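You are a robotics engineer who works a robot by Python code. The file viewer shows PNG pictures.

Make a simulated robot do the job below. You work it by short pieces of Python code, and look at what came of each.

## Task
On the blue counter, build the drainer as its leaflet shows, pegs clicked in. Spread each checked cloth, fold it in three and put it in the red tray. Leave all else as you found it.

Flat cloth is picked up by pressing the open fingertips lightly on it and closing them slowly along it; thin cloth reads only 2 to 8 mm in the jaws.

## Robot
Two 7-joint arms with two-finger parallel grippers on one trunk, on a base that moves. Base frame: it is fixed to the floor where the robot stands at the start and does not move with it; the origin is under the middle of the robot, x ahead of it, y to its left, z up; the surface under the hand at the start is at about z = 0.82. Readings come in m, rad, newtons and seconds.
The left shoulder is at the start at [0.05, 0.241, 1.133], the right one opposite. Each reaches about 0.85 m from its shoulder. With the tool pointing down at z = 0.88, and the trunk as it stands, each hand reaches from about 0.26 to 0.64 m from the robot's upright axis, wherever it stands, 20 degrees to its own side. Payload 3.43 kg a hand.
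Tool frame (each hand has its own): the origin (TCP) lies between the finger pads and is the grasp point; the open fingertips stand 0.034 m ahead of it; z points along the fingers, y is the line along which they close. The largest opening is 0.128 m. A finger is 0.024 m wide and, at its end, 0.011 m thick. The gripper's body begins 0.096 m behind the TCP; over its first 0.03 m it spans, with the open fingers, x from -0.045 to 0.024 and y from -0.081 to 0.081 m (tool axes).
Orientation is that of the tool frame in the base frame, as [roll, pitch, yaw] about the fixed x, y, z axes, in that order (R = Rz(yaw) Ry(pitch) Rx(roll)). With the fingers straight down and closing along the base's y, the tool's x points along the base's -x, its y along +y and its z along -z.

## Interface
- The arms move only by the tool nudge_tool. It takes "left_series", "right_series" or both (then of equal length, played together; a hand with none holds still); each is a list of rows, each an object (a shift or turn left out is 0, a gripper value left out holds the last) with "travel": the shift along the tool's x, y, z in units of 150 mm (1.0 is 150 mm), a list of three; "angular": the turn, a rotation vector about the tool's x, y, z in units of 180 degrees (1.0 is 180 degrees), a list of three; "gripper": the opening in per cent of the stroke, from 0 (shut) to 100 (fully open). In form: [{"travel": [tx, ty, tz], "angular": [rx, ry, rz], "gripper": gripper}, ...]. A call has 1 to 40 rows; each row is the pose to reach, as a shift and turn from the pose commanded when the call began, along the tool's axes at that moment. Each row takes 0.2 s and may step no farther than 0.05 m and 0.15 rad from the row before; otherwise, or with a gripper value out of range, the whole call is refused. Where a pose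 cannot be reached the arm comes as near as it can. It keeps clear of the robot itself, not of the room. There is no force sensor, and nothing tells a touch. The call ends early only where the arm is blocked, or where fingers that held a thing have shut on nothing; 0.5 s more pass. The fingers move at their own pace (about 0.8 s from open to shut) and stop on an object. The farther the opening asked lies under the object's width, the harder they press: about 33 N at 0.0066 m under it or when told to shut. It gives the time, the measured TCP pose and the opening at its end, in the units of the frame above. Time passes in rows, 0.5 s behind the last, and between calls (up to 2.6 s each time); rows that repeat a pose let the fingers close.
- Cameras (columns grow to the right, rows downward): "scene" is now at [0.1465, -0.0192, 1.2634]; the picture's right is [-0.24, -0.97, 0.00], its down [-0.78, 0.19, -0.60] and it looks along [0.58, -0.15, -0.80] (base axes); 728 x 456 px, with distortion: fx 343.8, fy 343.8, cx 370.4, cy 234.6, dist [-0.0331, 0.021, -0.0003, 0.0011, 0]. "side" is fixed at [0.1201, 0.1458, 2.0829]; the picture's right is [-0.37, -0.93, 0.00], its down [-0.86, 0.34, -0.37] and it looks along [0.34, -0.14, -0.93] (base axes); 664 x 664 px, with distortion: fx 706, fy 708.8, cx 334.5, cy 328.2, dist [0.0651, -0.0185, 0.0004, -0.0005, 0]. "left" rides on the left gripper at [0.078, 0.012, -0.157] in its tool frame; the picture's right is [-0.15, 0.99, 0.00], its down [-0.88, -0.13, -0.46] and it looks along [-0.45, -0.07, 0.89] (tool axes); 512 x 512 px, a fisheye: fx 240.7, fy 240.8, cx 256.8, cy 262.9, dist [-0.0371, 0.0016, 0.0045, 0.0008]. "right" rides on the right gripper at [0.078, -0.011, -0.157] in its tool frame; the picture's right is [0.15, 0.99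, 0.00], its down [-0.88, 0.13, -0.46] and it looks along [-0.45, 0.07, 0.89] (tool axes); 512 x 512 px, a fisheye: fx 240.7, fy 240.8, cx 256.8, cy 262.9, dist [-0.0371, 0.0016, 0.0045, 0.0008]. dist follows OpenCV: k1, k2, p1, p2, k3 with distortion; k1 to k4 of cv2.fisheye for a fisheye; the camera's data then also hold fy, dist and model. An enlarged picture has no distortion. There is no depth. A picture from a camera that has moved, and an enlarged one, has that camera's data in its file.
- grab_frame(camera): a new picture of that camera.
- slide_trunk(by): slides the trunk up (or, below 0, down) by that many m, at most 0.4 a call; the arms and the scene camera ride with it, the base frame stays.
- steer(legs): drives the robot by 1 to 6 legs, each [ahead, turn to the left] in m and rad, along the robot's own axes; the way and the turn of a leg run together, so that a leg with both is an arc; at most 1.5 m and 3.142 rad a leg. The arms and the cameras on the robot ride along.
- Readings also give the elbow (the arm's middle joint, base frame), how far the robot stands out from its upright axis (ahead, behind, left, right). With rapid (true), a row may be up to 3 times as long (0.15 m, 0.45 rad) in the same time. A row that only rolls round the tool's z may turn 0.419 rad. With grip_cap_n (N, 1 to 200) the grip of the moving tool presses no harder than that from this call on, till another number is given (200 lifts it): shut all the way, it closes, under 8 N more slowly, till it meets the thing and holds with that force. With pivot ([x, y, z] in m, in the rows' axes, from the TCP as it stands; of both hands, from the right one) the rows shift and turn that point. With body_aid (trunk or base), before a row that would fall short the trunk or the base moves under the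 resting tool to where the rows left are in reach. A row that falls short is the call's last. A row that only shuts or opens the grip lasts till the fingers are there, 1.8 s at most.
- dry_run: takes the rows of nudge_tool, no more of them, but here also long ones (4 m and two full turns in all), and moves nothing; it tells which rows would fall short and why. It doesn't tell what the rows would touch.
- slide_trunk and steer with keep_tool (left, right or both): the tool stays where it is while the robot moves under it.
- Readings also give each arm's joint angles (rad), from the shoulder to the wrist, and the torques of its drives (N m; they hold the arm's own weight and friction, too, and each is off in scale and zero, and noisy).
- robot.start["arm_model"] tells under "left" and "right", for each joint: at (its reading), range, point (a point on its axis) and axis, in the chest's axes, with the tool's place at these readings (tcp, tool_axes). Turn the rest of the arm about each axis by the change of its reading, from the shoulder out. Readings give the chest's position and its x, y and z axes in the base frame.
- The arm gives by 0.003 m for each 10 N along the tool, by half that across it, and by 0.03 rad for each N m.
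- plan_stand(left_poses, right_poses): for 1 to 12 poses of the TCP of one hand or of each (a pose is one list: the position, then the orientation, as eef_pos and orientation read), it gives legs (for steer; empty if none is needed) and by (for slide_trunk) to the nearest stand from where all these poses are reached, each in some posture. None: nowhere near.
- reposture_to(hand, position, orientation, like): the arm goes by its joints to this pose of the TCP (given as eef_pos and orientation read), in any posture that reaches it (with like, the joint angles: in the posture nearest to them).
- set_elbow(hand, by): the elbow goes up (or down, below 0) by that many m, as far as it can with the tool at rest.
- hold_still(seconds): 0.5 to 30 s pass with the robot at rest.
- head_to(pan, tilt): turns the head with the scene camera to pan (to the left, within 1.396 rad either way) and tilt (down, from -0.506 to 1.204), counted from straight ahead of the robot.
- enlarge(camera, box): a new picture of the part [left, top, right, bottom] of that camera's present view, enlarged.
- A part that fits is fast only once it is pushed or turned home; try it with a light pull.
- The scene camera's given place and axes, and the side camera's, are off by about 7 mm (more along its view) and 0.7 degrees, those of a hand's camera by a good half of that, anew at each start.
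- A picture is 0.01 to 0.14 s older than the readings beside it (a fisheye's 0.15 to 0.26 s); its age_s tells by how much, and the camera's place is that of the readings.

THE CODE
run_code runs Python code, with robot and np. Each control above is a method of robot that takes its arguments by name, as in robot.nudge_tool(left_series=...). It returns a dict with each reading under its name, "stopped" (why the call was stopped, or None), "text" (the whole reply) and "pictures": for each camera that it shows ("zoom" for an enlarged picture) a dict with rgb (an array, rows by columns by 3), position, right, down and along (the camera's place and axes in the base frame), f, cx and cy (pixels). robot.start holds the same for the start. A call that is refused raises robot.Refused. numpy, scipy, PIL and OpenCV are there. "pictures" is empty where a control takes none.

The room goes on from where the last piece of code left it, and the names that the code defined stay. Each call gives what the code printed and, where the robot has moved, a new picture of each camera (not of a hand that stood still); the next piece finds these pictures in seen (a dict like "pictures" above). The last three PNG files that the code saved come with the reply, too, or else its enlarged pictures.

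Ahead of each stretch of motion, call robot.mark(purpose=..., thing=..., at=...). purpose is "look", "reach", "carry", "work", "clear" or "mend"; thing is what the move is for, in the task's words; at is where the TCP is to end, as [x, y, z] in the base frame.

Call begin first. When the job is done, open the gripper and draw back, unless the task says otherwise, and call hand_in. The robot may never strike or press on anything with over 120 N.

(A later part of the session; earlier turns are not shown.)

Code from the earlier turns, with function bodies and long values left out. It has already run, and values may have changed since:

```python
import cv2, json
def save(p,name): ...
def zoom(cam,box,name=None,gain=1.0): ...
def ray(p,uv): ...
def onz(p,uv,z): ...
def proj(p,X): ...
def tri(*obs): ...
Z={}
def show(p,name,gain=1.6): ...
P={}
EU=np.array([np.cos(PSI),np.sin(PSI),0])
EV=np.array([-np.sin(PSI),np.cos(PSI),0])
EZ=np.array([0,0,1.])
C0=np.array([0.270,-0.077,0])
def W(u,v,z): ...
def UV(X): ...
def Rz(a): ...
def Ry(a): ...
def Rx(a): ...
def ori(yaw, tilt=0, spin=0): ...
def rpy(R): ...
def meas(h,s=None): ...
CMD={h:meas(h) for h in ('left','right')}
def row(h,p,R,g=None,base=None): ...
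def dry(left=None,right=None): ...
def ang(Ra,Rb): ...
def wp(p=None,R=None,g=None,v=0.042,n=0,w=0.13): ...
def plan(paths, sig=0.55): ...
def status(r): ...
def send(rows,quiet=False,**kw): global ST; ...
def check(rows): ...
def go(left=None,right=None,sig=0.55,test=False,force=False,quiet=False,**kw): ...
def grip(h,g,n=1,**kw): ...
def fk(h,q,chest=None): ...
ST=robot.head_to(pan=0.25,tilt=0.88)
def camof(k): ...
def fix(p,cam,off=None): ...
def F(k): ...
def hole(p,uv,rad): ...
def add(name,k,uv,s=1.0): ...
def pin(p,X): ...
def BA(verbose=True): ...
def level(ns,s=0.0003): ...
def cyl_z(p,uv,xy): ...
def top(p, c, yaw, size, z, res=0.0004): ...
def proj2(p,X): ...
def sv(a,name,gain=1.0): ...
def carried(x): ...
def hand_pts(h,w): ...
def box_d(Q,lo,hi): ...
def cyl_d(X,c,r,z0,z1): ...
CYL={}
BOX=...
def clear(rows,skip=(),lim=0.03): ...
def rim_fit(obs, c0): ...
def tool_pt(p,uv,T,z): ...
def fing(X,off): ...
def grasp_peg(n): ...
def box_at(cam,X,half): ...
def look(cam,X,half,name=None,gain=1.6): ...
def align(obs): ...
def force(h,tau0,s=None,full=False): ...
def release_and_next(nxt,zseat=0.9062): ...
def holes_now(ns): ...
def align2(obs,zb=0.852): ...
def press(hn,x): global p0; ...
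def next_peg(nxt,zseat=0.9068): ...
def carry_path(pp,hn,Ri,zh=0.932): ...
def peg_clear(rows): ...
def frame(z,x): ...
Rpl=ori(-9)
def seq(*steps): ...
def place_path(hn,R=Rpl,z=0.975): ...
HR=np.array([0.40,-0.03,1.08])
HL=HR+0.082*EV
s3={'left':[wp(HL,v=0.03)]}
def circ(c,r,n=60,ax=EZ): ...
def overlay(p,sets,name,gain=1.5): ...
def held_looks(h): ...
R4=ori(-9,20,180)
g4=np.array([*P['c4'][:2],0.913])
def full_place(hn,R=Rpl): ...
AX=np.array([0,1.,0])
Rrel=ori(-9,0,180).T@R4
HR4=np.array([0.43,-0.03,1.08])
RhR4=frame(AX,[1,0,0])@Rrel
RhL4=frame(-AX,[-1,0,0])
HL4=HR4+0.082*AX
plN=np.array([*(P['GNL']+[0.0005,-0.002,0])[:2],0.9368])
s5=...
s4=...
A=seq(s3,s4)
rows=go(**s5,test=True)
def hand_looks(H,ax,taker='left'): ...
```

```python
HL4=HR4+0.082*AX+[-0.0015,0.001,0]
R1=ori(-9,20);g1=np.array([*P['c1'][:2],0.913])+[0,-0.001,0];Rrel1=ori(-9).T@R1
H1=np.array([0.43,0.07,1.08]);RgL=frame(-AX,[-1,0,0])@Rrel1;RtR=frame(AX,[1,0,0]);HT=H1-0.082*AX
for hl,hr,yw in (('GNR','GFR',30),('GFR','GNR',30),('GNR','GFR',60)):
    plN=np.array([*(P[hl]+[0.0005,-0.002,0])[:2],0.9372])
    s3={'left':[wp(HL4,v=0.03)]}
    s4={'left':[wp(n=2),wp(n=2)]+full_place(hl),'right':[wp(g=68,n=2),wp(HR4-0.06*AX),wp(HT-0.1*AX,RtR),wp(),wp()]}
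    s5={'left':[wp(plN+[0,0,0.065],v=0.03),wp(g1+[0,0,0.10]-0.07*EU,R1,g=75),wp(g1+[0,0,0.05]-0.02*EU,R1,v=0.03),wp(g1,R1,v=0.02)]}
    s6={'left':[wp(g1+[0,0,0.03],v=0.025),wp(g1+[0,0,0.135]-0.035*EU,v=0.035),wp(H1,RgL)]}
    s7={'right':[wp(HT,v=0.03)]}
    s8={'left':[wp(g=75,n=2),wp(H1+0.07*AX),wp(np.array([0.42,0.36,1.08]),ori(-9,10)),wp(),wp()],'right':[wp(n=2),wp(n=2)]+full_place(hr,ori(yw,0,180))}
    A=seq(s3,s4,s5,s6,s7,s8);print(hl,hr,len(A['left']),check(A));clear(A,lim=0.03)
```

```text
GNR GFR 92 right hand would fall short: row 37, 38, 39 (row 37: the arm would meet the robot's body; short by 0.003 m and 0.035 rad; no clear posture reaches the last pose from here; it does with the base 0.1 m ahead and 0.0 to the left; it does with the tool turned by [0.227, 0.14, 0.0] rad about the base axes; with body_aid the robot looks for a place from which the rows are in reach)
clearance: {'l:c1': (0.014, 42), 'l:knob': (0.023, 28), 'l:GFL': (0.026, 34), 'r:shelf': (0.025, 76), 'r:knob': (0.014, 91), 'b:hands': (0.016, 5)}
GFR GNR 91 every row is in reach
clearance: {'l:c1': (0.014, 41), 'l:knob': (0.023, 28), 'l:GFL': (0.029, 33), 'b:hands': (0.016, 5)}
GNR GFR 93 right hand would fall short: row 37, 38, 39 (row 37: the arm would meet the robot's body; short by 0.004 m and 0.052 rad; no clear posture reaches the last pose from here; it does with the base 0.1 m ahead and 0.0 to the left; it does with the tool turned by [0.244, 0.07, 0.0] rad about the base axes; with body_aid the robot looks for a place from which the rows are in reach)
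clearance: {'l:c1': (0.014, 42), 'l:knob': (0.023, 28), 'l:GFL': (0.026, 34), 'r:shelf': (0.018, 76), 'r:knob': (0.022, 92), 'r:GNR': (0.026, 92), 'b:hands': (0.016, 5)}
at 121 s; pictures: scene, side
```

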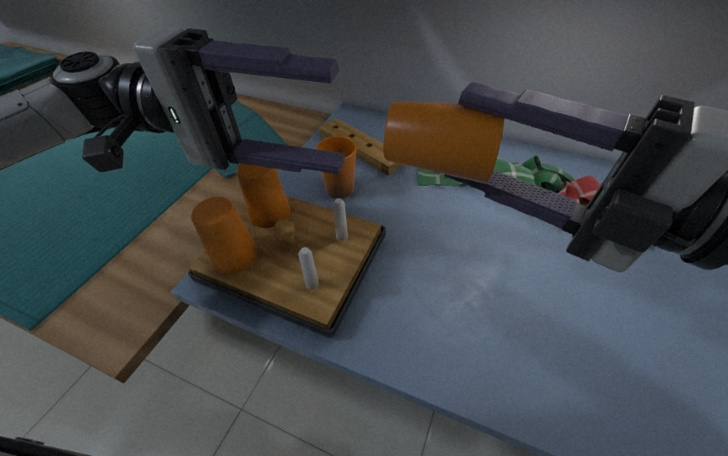

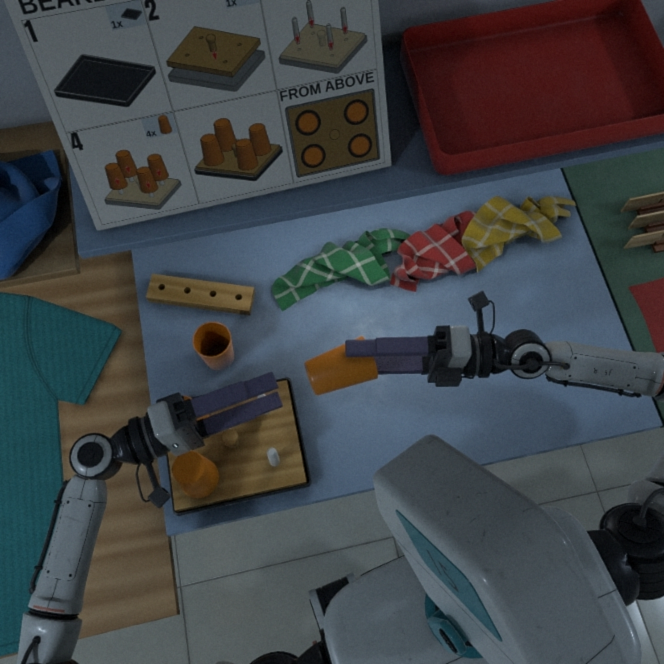

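```python
hl,hr,yw='GFR','GNR',30
plN=np.array([*(P[hl]+[0.0005,-0.002,0])[:2],0.9368])
s4={'left':[wp(n=2),wp(n=2)]+full_place(hl),'right':[wp(g=68,n=2),wp(HR4-0.06*AX),wp(HT-0.1*AX,RtR),wp(),wp()]}
robot.mark(purpose='reach',thing='beaker',at=HL4.tolist())
go(left=[wp(HL4,v=0.03)],quiet=True)
grip('left',0,grip_cap_n=12,quiet=True);print(ST['left_gripper_width'])
assert 0.052<ST['left_gripper_width']<0.066
robot.mark(purpose='carry',thing='beaker',at=plN.tolist())
go(**s4)
held_looks('left')
```

```text
0.0585
t 131.3 stopped=None
 left p=[0.4752 0.1376 0.938 ] dp(mm)=[-0.1  0.   1.2] dR(deg)=[-0.06 -0.22  0.09] w=0.0585 q=[ 1.679  0.581 -1.587  1.672  1.662 -1.602  0.935]
 right p=[ 0.4297 -0.1119  1.08  ] dp(mm)=[-0.3  0.1  0. ] dR(deg)=[-0.01 -0.    0.11] w=0.0870 q=[ 0.719  1.004 -0.642  1.854 -0.536  0.998  0.307]
at 131 s; pictures: scene, right, left, side, a.png, b.png
```

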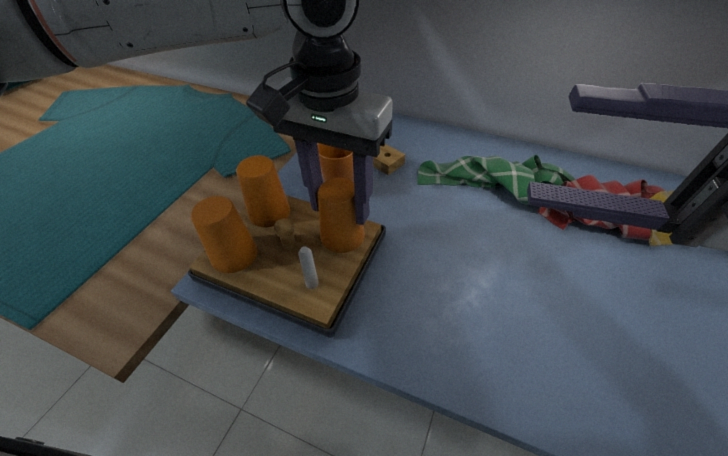

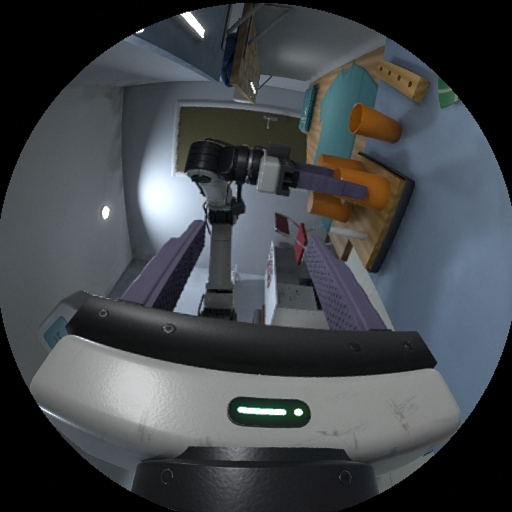

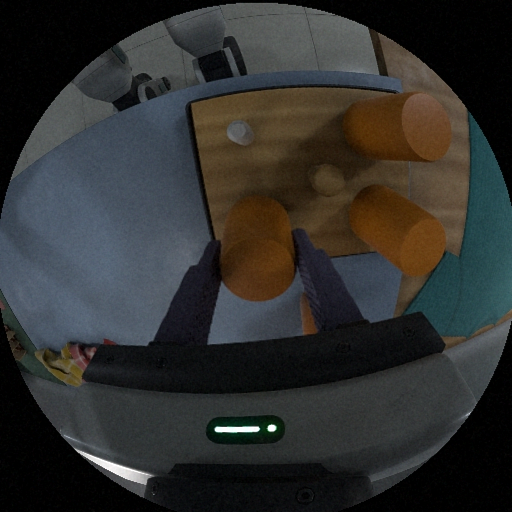

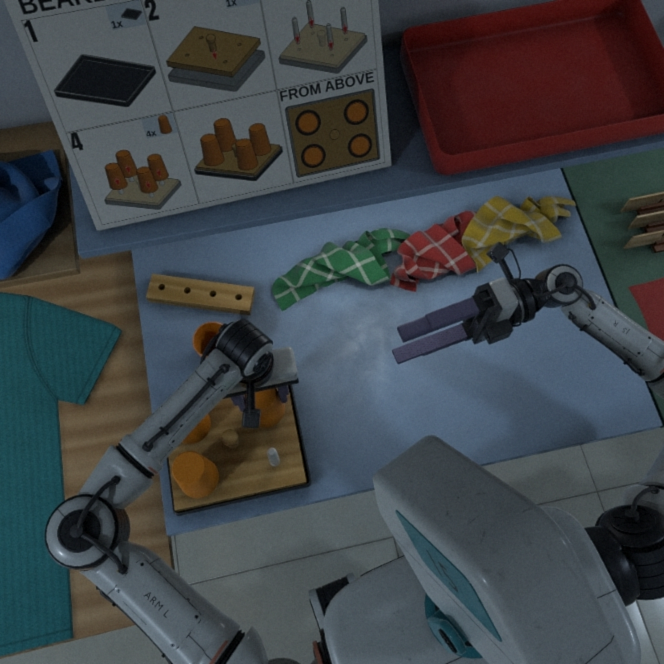

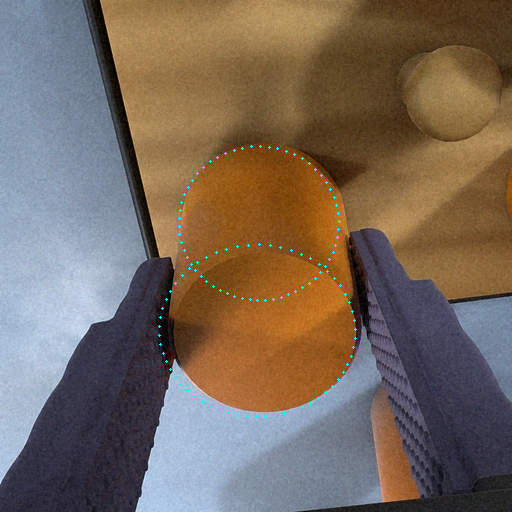

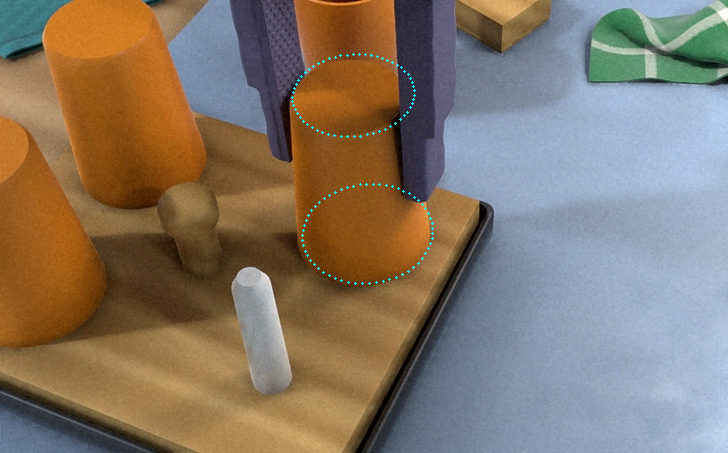

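```python
CYL['GFR']=(P['GFR'][:2],0.032,0.85,0.948)
s5={'left':[wp(g=70,n=2),wp(plN+[0,0,0.075],v=0.03),wp(g1+[0,0,0.11]-0.06*EU,R1,g=75),wp(g1+[0,0,0.05]-0.018*EU,R1,v=0.03),wp(g1,R1,v=0.02)]}
s6={'left':[wp(g1+[0,0,0.03],v=0.025),wp(g1+[0,0,0.155]-0.03*EU,v=0.035),wp(H1,RgL)]}
A=seq(s5,s6);print(check(A));clear(A,lim=0.04)
bz=np.array([p+R@Rrel1.T@np.array([0,0,0.07]) for p,R,g in A['left'][-22:]]);print({n:round((cyl_d(bz,*CYL[n])-0.036).min(),3) for n in('GFR','GFL')})
robot.mark(purpose='reach',thing='beaker',at=g1.tolist())
go(**s5)
grip('left',0,grip_cap_n=12,quiet=True);print(ST['left_gripper_width'])
assert 0.062<ST['left_gripper_width']<0.07
CYL.pop('c1')
robot.mark(purpose='carry',thing='beaker',at=H1.tolist())
go(**s6)
hand_looks(H1,-AX,'right')
```

```text
every row is in reach
clearance: {'l:c1': (0.014, 15), 'l:knob': (0.023, 0), 'l:GFR': (0.012, 0), 'l:GFL': (0.039, 6)}
{'GFR': np.float64(0.032), 'GFL': np.float64(0.059)}
t 135.1 stopped=None
 left p=[0.6121 0.1858 0.9126] dp(mm)=[ 0.3 -0.1 -0.4] dR(deg)=[0.1  0.1  0.06] w=0.0956 q=[ 1.597  0.618 -1.606  1.443  1.372 -1.285  0.702]
 right p=[ 0.4299 -0.1118  1.0799] dp(mm)=[-0.1  0.2 -0.1] dR(deg)=[-0.01 -0.    0.11] w=0.0870 q=[ 0.717  1.004 -0.642  1.852 -0.536  0.998  0.305]
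0.0659
t 142.0 stopped=None
 left p=[0.4303 0.0703 1.0796] dp(mm)=[ 0.3  0.3 -0.4] dR(deg)=[ 0.12  0.04 -0.08] w=0.0659 q=[ 0.824  1.173 -0.918  2.215  2.52  -0.311  0.391]
 right p=[ 0.4299 -0.1117  1.0799] dp(mm)=[-0.1  0.3 -0.1] dR(deg)=[-0.01 -0.    0.11] w=0.0870 q=[ 0.719  1.004 -0.642  1.854 -0.536  0.998  0.307]
at 142 s; pictures: scene, left, side, a.png, b.png, c.png
```

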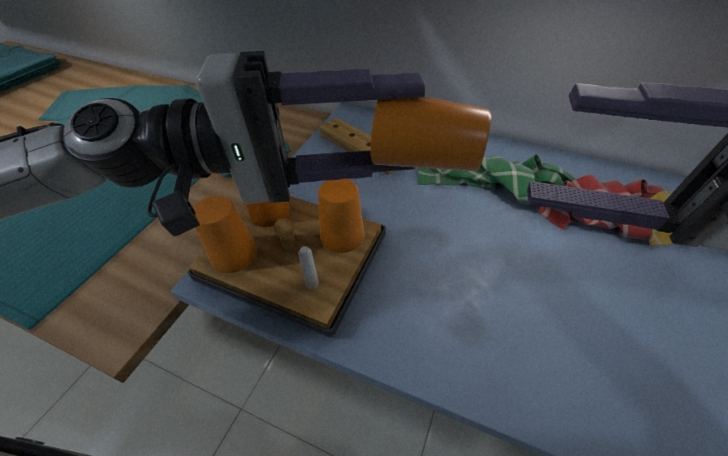

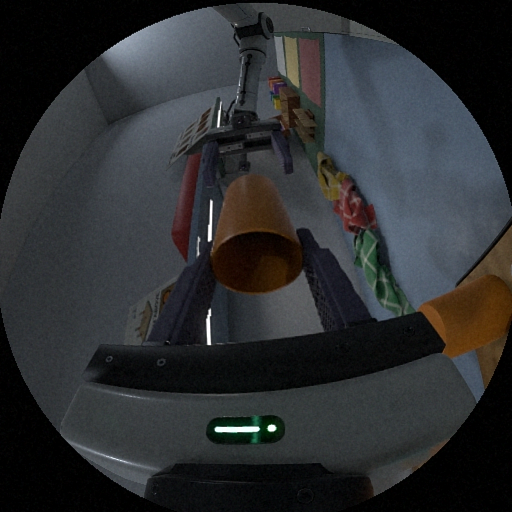

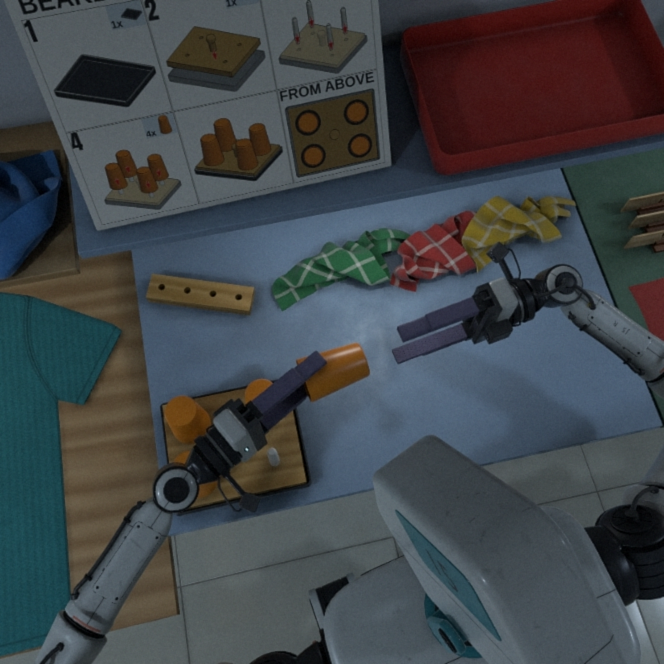

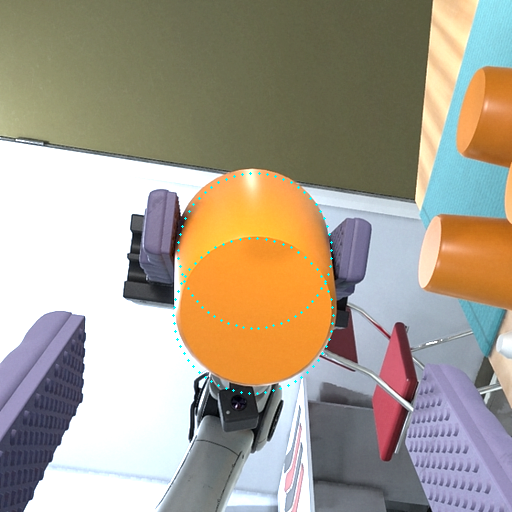

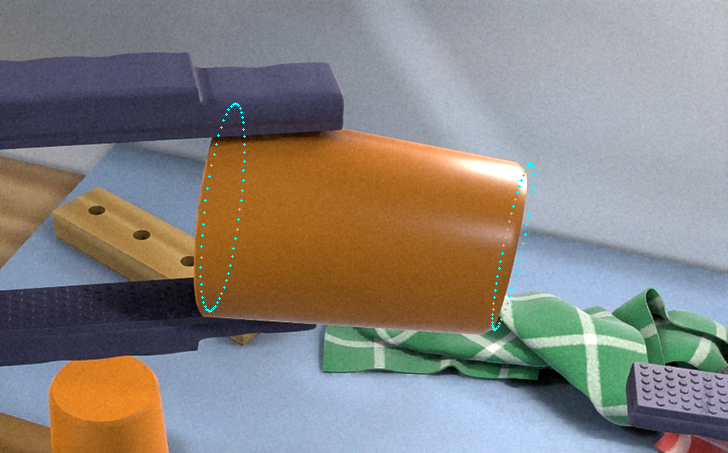

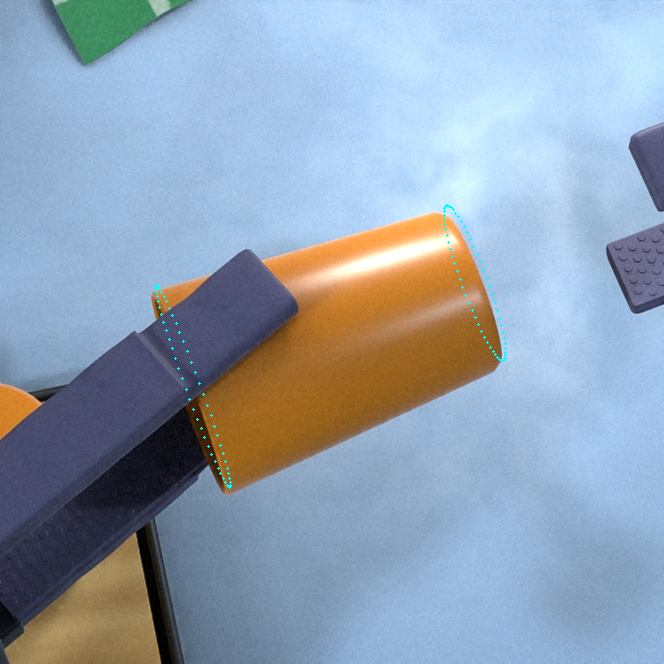

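```python
HT2=HT+[-0.001,0.0015,0]
robot.mark(purpose='reach',thing='beaker',at=HT2.tolist())
go(right=[wp(HT2,v=0.03)],quiet=True)
grip('right',0,grip_cap_n=12,quiet=True);print(ST['right_gripper_width'])
assert 0.052<ST['right_gripper_width']<0.066
hp=P['GNR']+[0,0,0];Rr=ori(30,0,180)
s8={'left':[wp(g=75,n=2),wp(H1+0.07*AX),wp(np.array([0.47,0.37,1.06]),ori(-35,30)),wp(),wp()],'right':[wp(n=2),wp(n=2),wp([*hp[:2],1.06],Rr),wp([*hp[:2],0.95],v=0.03),wp([*hp[:2],0.937],v=0.008)]}
rows=go(**s8,test=True);clear(rows,lim=0.05)
robot.mark(purpose='carry',thing='beaker',at=[*hp[:2],0.937])
go(**s8)
held_looks('right')
```

```text
0.0587
24 rows: every row is in reach
clearance: {'l:GFR': (0.041, 0), 'l:GFL': (0.048, 4), 'l:GNL': (0.037, 3), 'r:GFR': (0.03, 22), 'r:GNR': (0.024, 23), 'b:hands': (0.017, 0)}
t 152.0 stopped=None
 left p=[0.4703 0.3701 1.06  ] dp(mm)=[0.3 0.1 0. ] dR(deg)=[-0.11 -0.02 -0.03] w=0.0960 q=[ 1.082  1.307 -0.553  1.841  1.663 -1.604 -0.113]
 right p=[0.3819 0.154  0.9365] dp(mm)=[ 0.4 -0.2 -0.5] dR(deg)=[-0.01  0.19  0.19] w=0.0587 q=[ 1.761 -0.257 -1.651  1.251 -1.353  1.508  0.967]
at 152 s; pictures: scene, right, left, side, a.png, b.png
```

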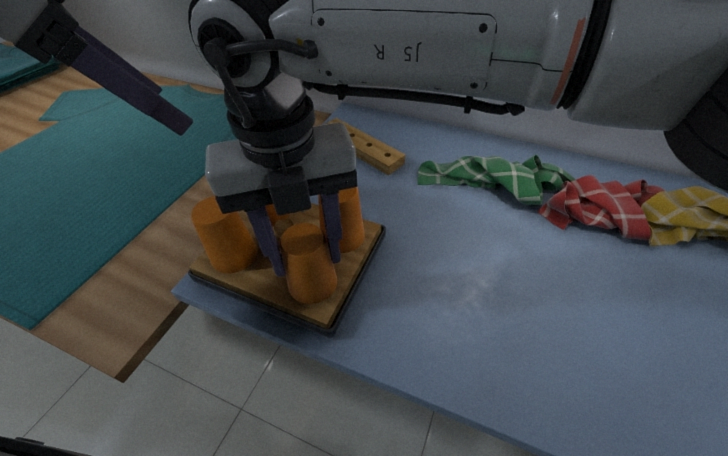

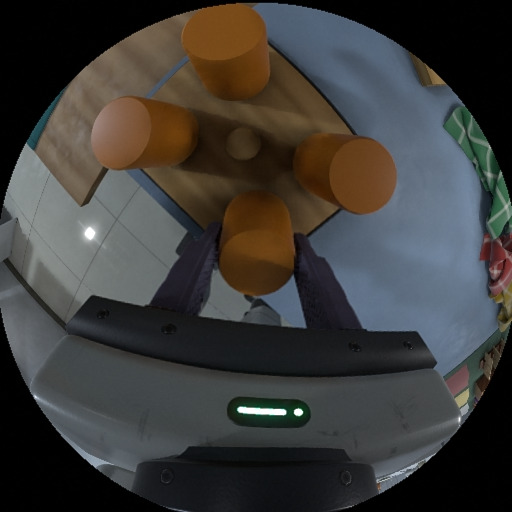

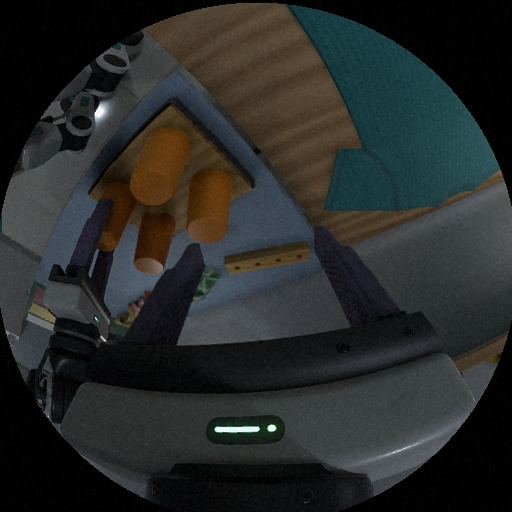

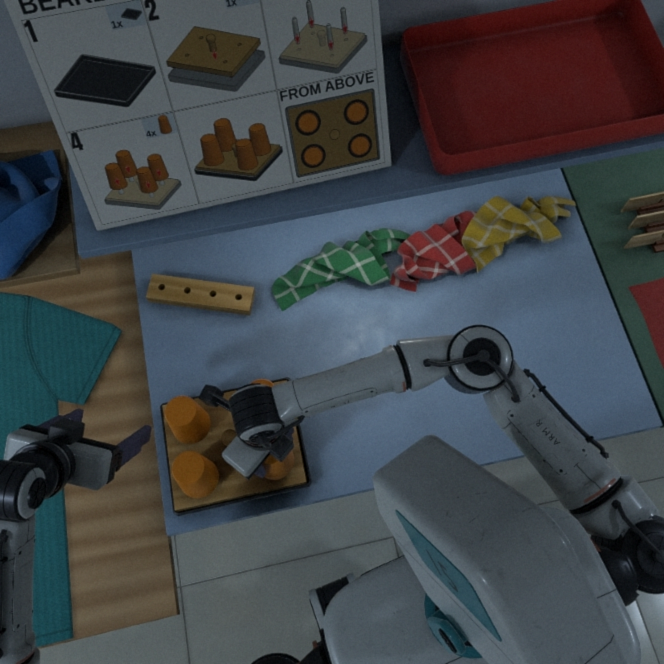

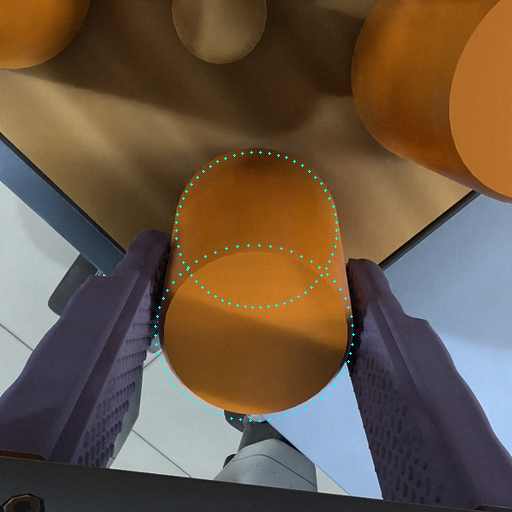

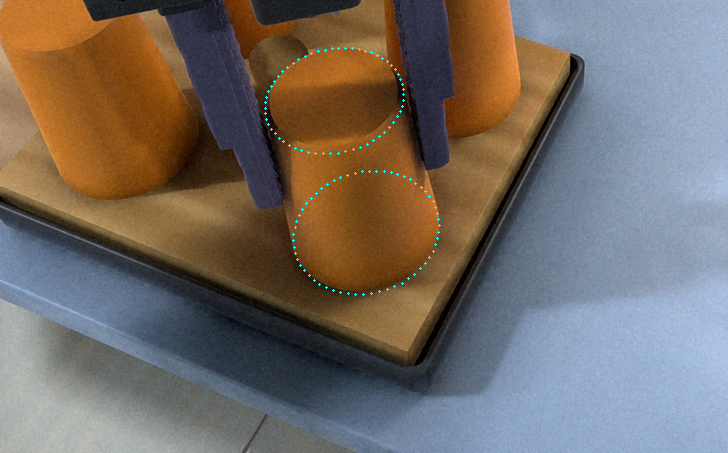

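```python
show(Z['r20_g'],'a.png',1.2);show(Z['r20_r'],'b.png',1.2);show(Z['r20_y'],'c.png',1.2)
```

```text
at 152 s; pictures: a.png, b.png, c.png
```

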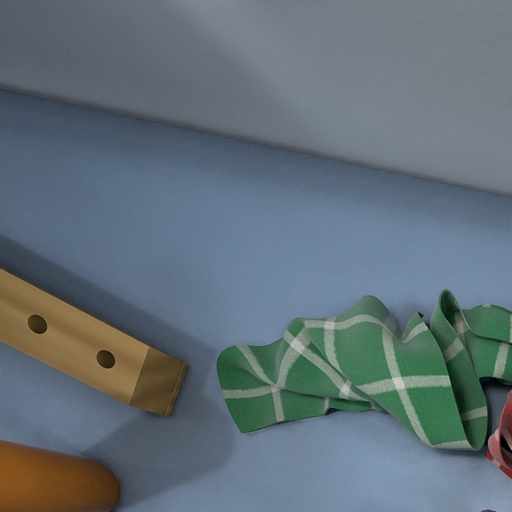

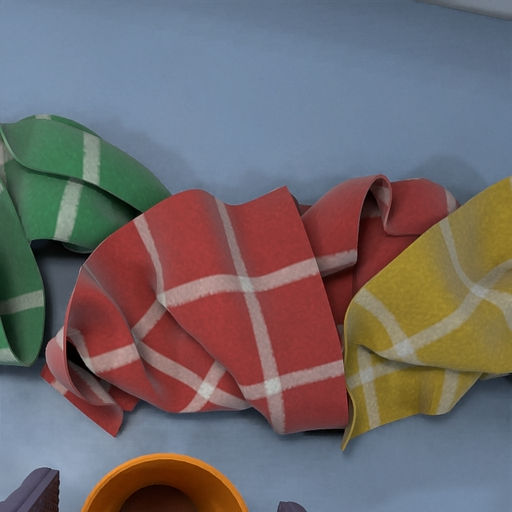

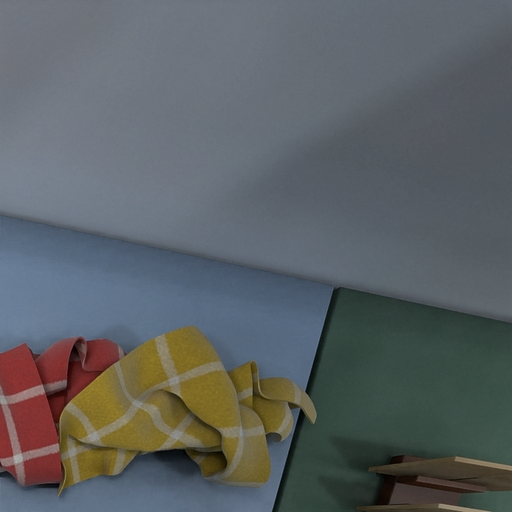

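```python
Z['sd21_g']=zoom('side',[265,205,415,325],'a.png',1.4);Z['sd21_r']=zoom('side',[380,195,495,305],'b.png',1.4);Z['sd21_y']=zoom('side',[455,175,585,285],'c.png',1.4)
Z['sc21_g']=zoom('scene',[410,130,585,230]);Z['sc21_r']=zoom('scene',[530,160,680,255])
```

```text
at 152 s; pictures: a.png, b.png, c.png
```

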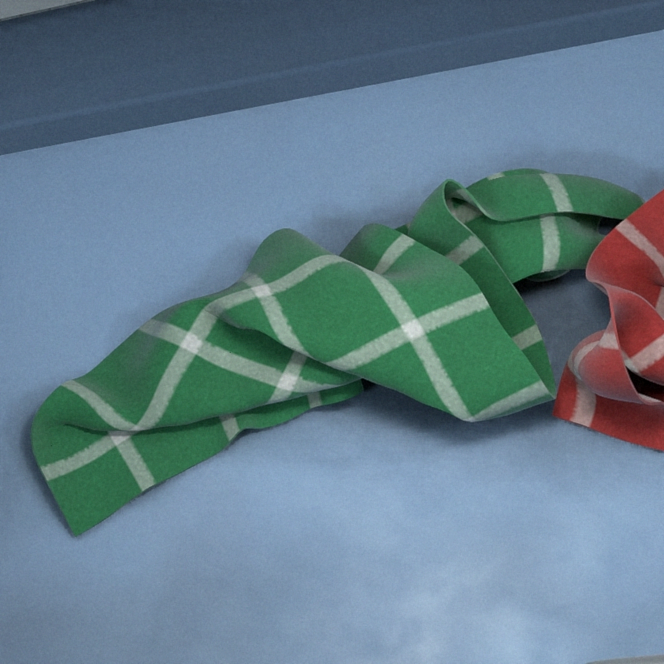

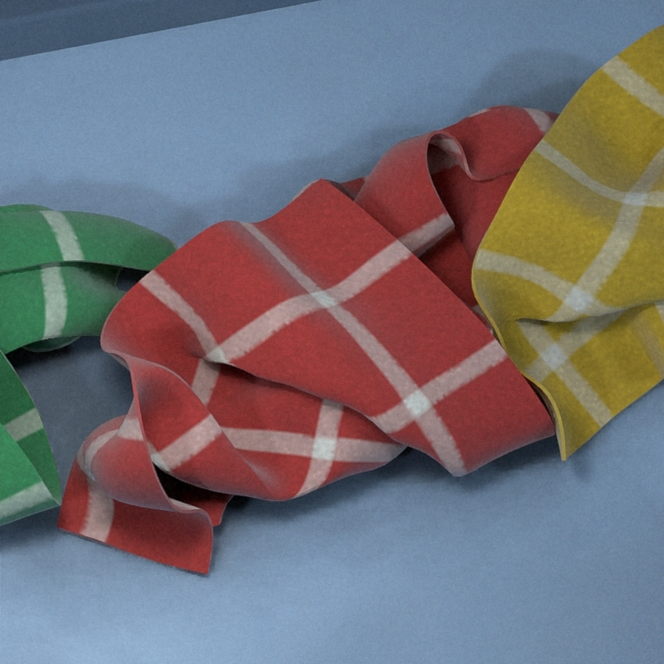

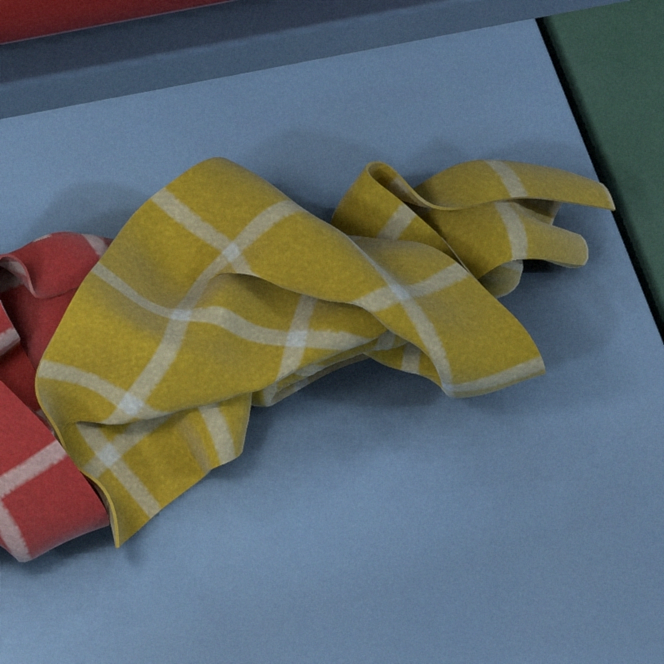

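```python
show(Z['sc21_g'],'a.png',1.5);show(Z['sc21_r'],'b.png',1.5);show(Z['r20_g2'],'c.png',1.2)
```

```text
at 152 s; pictures: a.png, b.png, c.png
```

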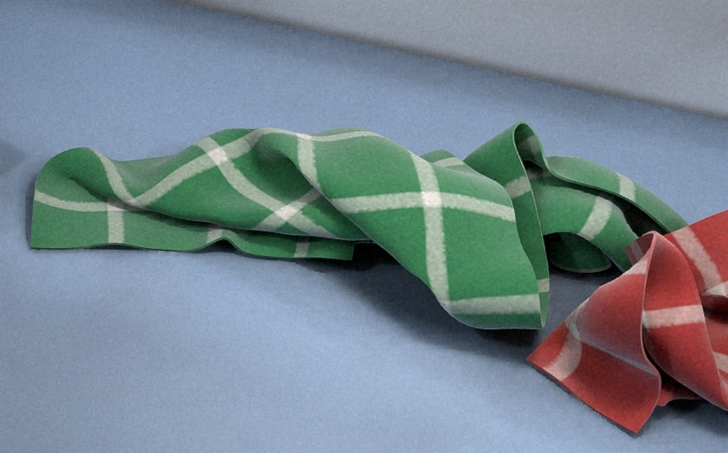

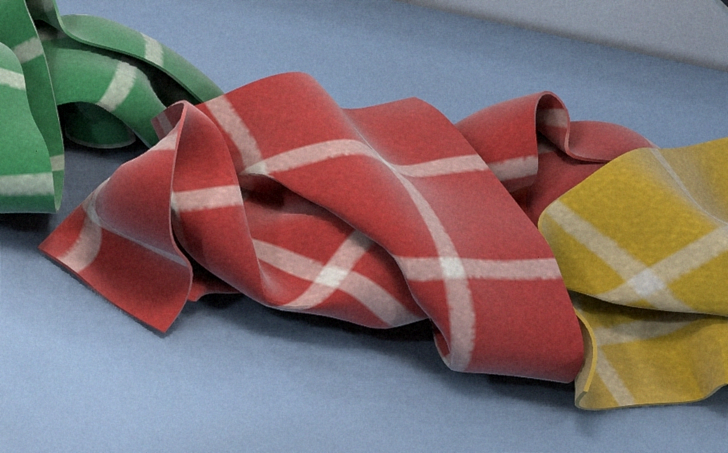

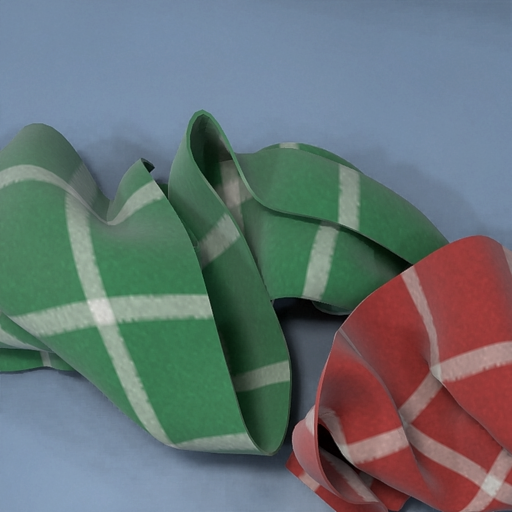

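```python
def plan_view(p,u0,u1,v0,v1,z=0.823,res=0.0006,grid=0.05,gain=1.5):
    us=np.arange(u1,u0,-res);vs=np.arange(v1,v0,-res)
    X=C0+us[:,None,None]*EU+vs[None,:,None]*EV+z*EZ
    uv=proj2(p,X.reshape(-1,3)).reshape(len(us),len(vs),2).astype(np.float32)
    im=cv2.remap(np.asarray(p['rgb']).astype(np.uint8),uv[...,0],uv[...,1],cv2.INTER_CUBIC)
    im=np.clip(im.astype(float)*gain,0,255).astype(np.uint8)
    if grid:
        for u in np.arange(np.ceil(u0/grid),u1/grid)*grid:
            r_=int(round((u1-u)/res));cv2.putText(im,'%.2f'%u,(2,r_+4),0,0.38,(255,255,255),1)
            for v in np.arange(np.ceil(v0/grid),v1/grid)*grid:
                c_=int(round((v1-v)/res));cv2.drawMarker(im,(c_,r_),(0,0,0),0,6,1)
        for v in np.arange(np.ceil(v0/grid),v1/grid)*grid:
            cv2.putText(im,'%.2f'%v,(int(round((v1-v)/res))-16,11),0,0.38,(255,255,255),1)
    return im
Z['sd21_all']=zoom('side',[250,120,600,360])
sv(plan_view(F('sd21_all'),0.25,0.56,-0.48,0.24,res=0.0006),'a.png')
for n,ob in {'gA':[('sd21_g',(75,535)),('sc21_g',(30,247)),('r20_g',(242,433))],
 'gB':[('sc21_g',(352,260)),('sd21_g',(361,392))],
 'rA':[('sd21_r',(58,527)),('sc21_r',(38,247)),('r20_r',(40,373))],'rB':[('sd21_r',(208,575)),('sc21_r',(166,333)),('r20_r',(115,437))],
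 'yA':[('sd21_y',(118,548)),('sc21_r',(577,407)),('r20_r',(343,451))],
 'yC':[('sd21_y',(613,209)),('r20_y',(314,424))],'yD':[('sd21_y',(586,263)),('r20_y',(283,441))],'yB':[('sd21_y',(243,455)),('r20_r',(445,413))]}.items():
    X,e=tri(*[(F(k),uv) for k,uv in ob]);P[n]=X;print(n,UV(X),e)
zoom('side',[520,185,590,255],'b.png',1.5);zoom('side',[455,215,530,290],'c.png',1.5);
```

```text
gA [0.3625 0.1835 0.8206] [0.0005, 0.0006, 0.0007]
gB [0.4008 0.0457 0.8274] [0.0008, 0.0008]
rA [ 0.3761 -0.0355  0.819 ] [0.0007, 0.0001, 0.0008]
rB [ 0.3474 -0.0811  0.8202] [0.0006, 0.0004, 0.0006]
yA [ 0.3585 -0.2092  0.8273] [0.0013, 0.0007, 0.0012]
yC [ 0.4578 -0.439   0.8357] [0.0005, 0.0005]
yD [ 0.4427 -0.4259  0.8251] [0.0001, 0.0001]
yB [ 0.3889 -0.268   0.8228] [0.0013, 0.0013]
at 152 s; pictures: a.png, b.png, c.png
```

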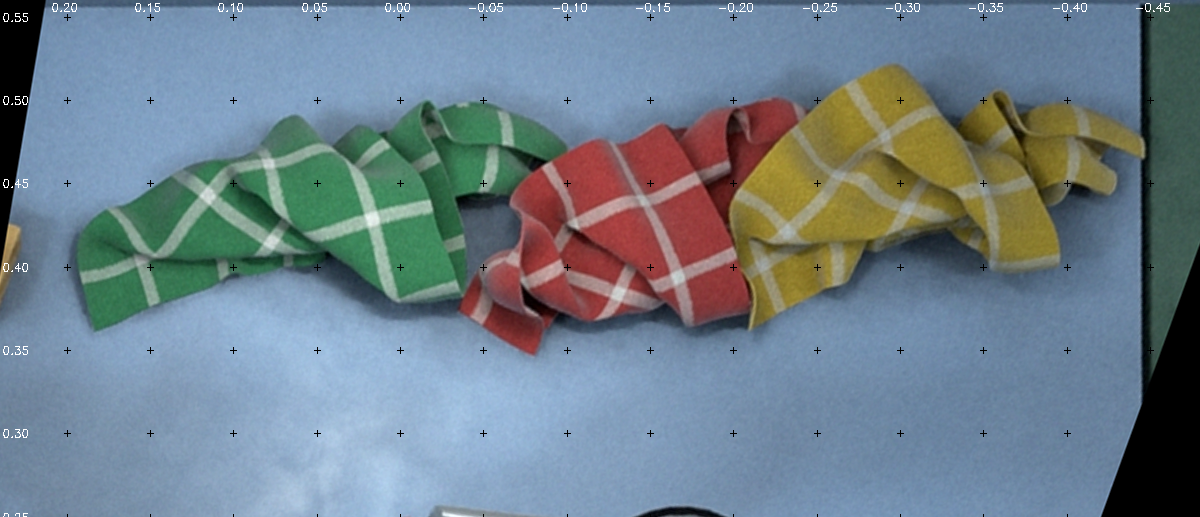

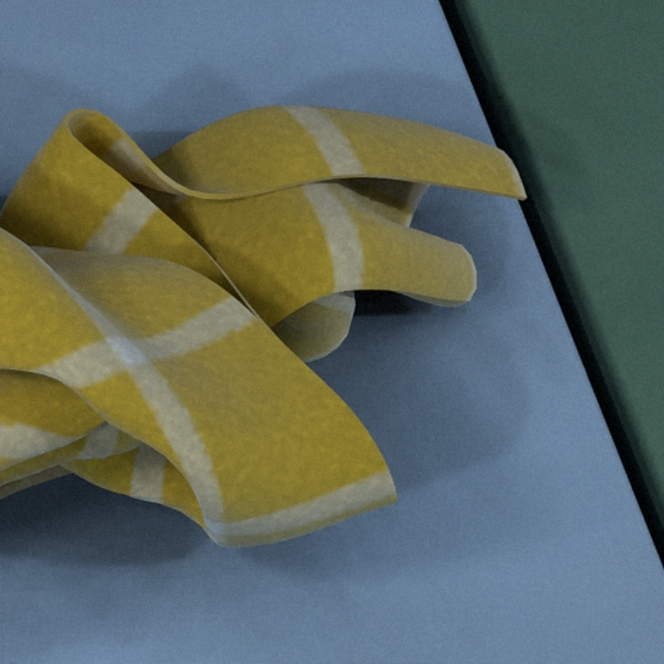

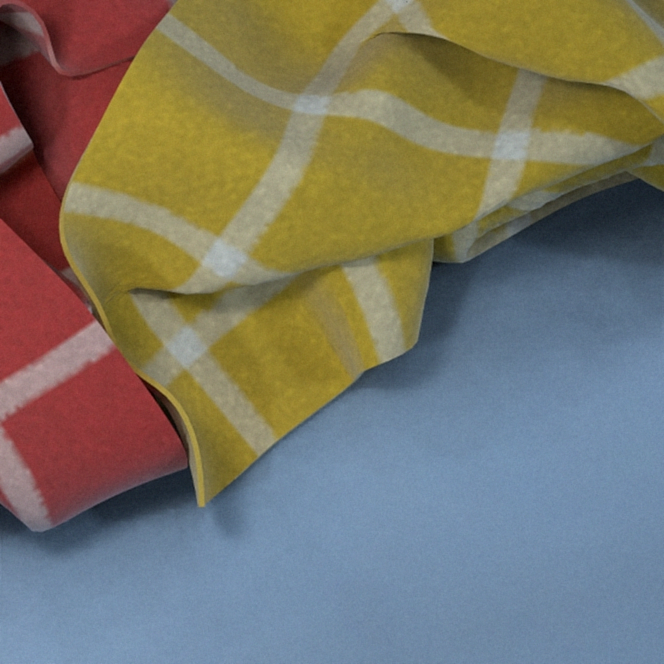

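```python
ZT=0.8195
CYL['GNR']=(P['GNR'][:2],0.032,0.85,0.948)
BOX['rack']=([0.365,0.225,0.8],[0.47,0.44,0.845])
def tipdrop(R):
    # how far the lowest point of the fingertips is under the TCP, and where it is
    c=[np.array([x,0,0.030]) for x in(-0.008,0.008)];c=[R@x for x in c];k=min(c,key=lambda v:v[2]);return k-[0,0,0.004]
def at_tip(u,v,R,dz=0.0): return W(u,v,ZT+dz)-tipdrop(R)
RgA=ori(-25,22);pA=at_tip(0.3625+0.027,0.1835-0.012,RgA,0.0)
RwR=frame(EV,EZ);pwR=W(0.16,-0.24,1.05)
pr=CMD['right'][0].copy()
sR={'right':[wp(pr-[0,0,0.001],n=1),wp(g=70,n=2),wp(pr+[0,0,0.075],v=0.03),wp(pwR,RwR,g=40)]}
sL={'left':[wp(pA+[0,0,0.2]-0.12*EU,RgA,g=32),wp(pA+[0,0,0.09]-0.02*EU,v=0.035),wp(pA+[0,0,0.03],v=0.03)]}
A=seq(sR,sL,{'left':[wp(pA)]});print(check(A));clear(A,lim=0.04);print(pA)
```

```text
every row is in reach
clearance: {'l:counter': (-0.002, 39), 'l:shelf': (0.01, 33), 'l:rack': (0.012, 39), 'l:GFR': (0.028, 39), 'r:GFR': (0.03, 1), 'r:GNR': (-0.0, 0)}
[0.6782 0.0327 0.8543]
at 152 s; pictures: scene, side
```

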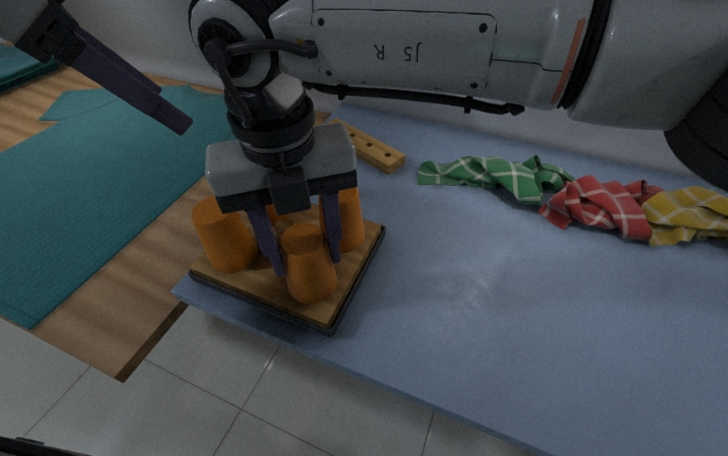

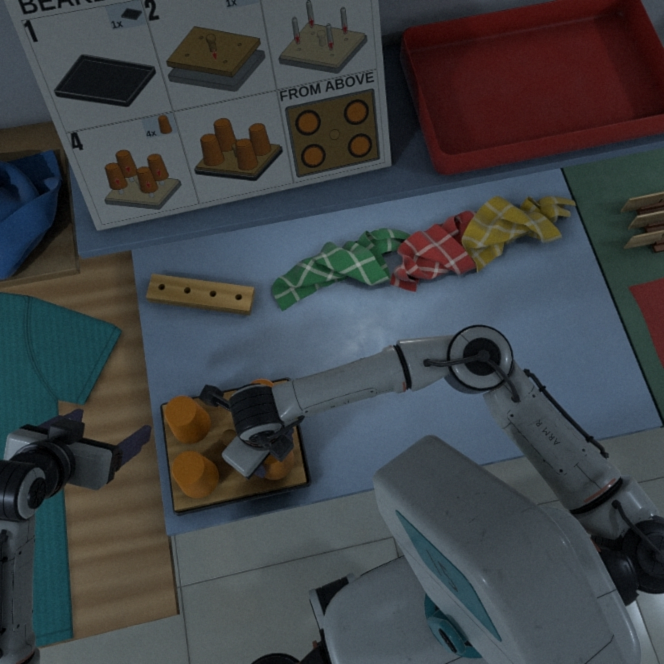

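```python
sL={'left':[wp(pA+[0,0,0.17]-0.13*EU,RgA,g=32),wp(pA+[0,0,0.055]-0.03*EU,v=0.035),wp(pA+[0,0,0.025],v=0.02)]}
A=seq(sR,sL);print(check(A));clear(A,lim=0.04)
robot.mark(purpose='clear',thing='beaker',at=pwR.tolist())
go(**sR,quiet=True)
d=look('scene',[0.44,0.21,0.9],125,'c.png')
robot.mark(purpose='look',thing='green checked cloth',at=pwR.tolist())
ST=robot.head_to(pan=-0.27,tilt=0.8)
robot.mark(purpose='reach',thing='green checked cloth',at=pA.tolist())
go(**sL)
def tips(h,T=None,w=None):
    p,R=T or meas(h);w=ST[h+'_gripper_width'] if w is None else w;S=[]
    for s in(-1,1):
        for x in np.linspace(-0.012,0.012,7):
            for y in(w/2,w/2+0.011): S.append(p+R@np.array([x,s*y,0.034]))
    return np.array(S)
overlay(look('left',P['gA'],80),[tips('left',(pA,RgA))],'a.png',1.8);overlay(look('scene',P['gA'],70),[tips('left',(pA,RgA))],'b.png',1.6)
```

```text
every row is in reach
clearance: {'l:counter': (0.023, 37), 'l:shelf': (0.038, 34), 'l:rack': (0.023, 37), 'r:GFR': (0.03, 1), 'r:GNR': (-0.0, 0)}
t 162.5 stopped=None
 left p=[0.6785 0.032  0.8792] dp(mm)=[ 0.3 -0.7 -0.1] dR(deg)=[-0.03  0.14 -0.22] w=0.0410 q=[ 1.325  0.054 -1.103  0.813  0.993 -1.34   0.227]
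 right p=[ 0.39   -0.3395  1.0503] dp(mm)=[-0.3 -0.3  0.3] dR(deg)=[-0.03  0.1  -0.07] w=0.0507 q=[ 1.23   1.592 -1.496  1.588  0.042  1.421 -1.838]
at 162 s; pictures: scene, right, left, side, c.png, a.png, b.png
```

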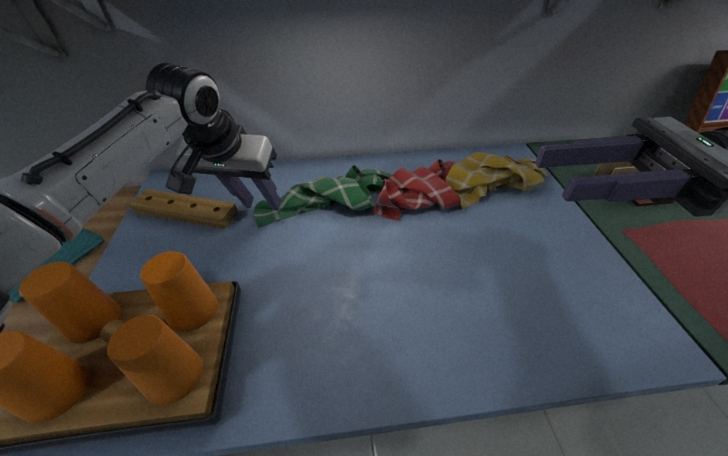

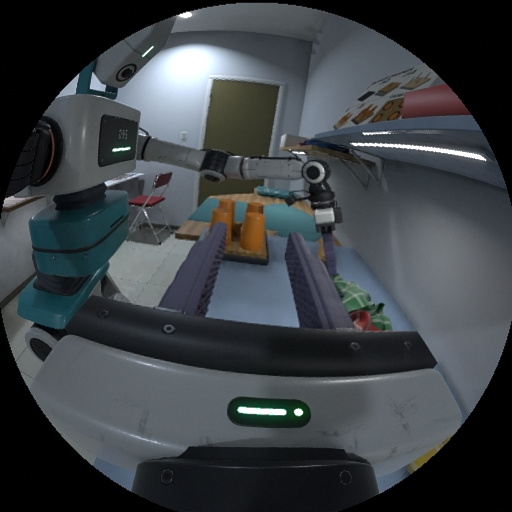

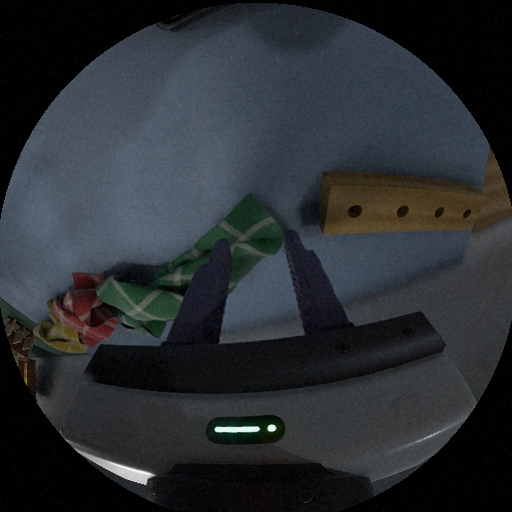

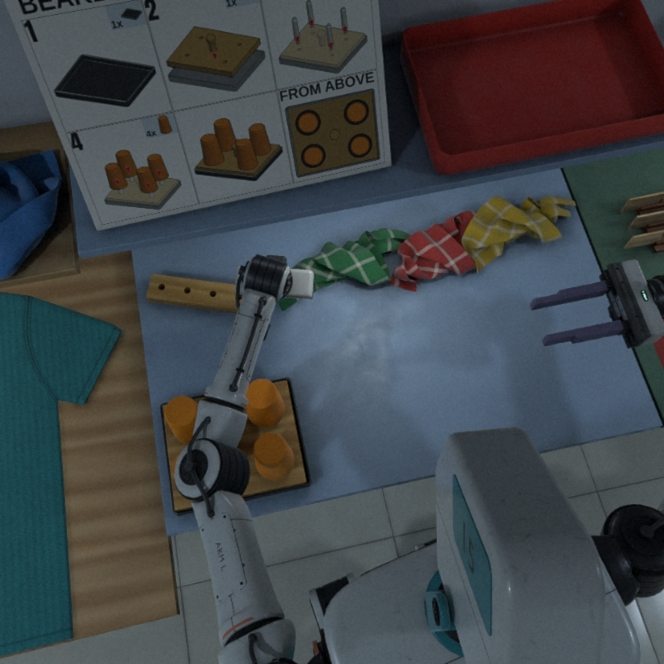

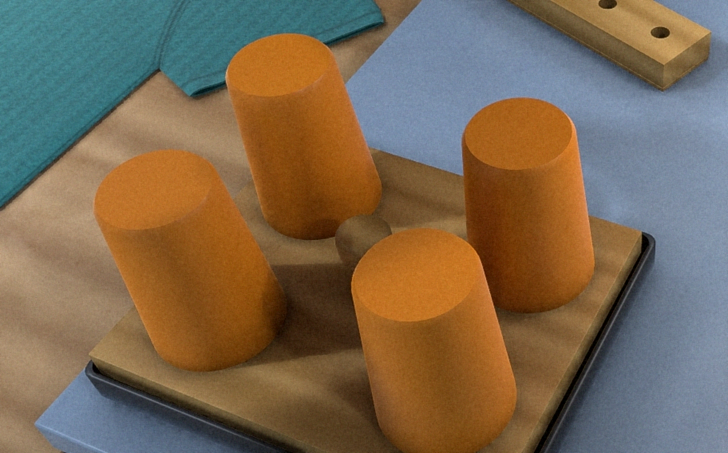

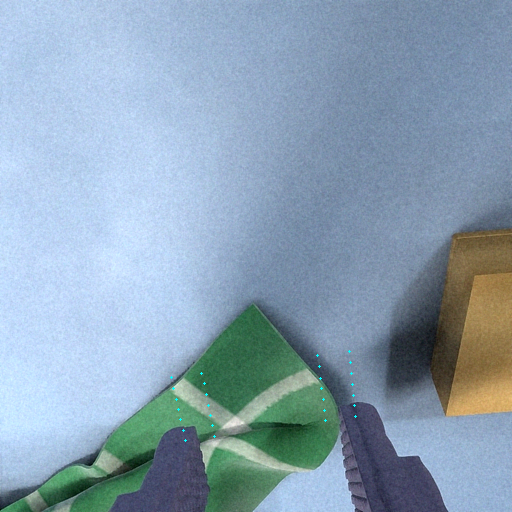

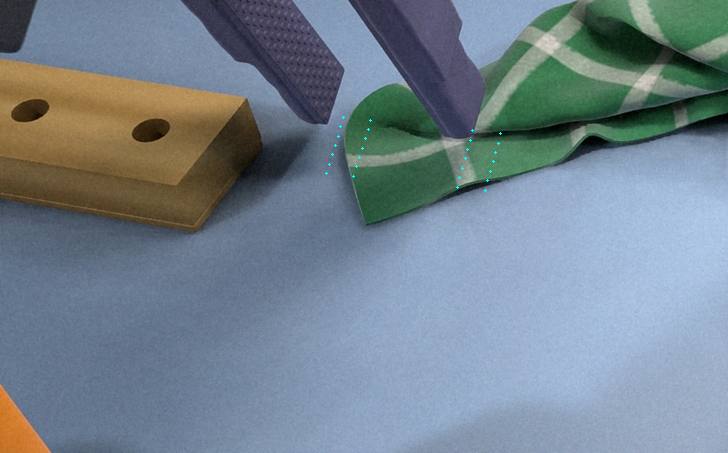

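```python
pA2=pA-0.004*Rz(-25)[:,0]+np.array([0,-0.002,-0.001])
tau0=ST['left_joint torques']
go(left=[wp(pA2+[0,0,0.008],v=0.015),wp(pA2,v=0.006)]);print(force('left',tau0))
```

```text
t 163.7 stopped=None
 left p=[0.6748 0.0326 0.8573] dp(mm)=[0.3 0.2 4. ] dR(deg)=[-0.25 -0.08 -0.26] w=0.0410 q=[ 1.279  0.066 -1.108  0.836  0.972 -1.306  0.239]
 right p=[ 0.3895 -0.3392  1.0506] dp(mm)=[-0.8 -0.   0.6] dR(deg)=[-0.01  0.    0.04] w=0.0507 q=[ 1.23   1.592 -1.496  1.588  0.042  1.421 -1.838]
[ 2.5851 -1.9818 -8.8833]
at 164 s; pictures: scene, right, left, side
```

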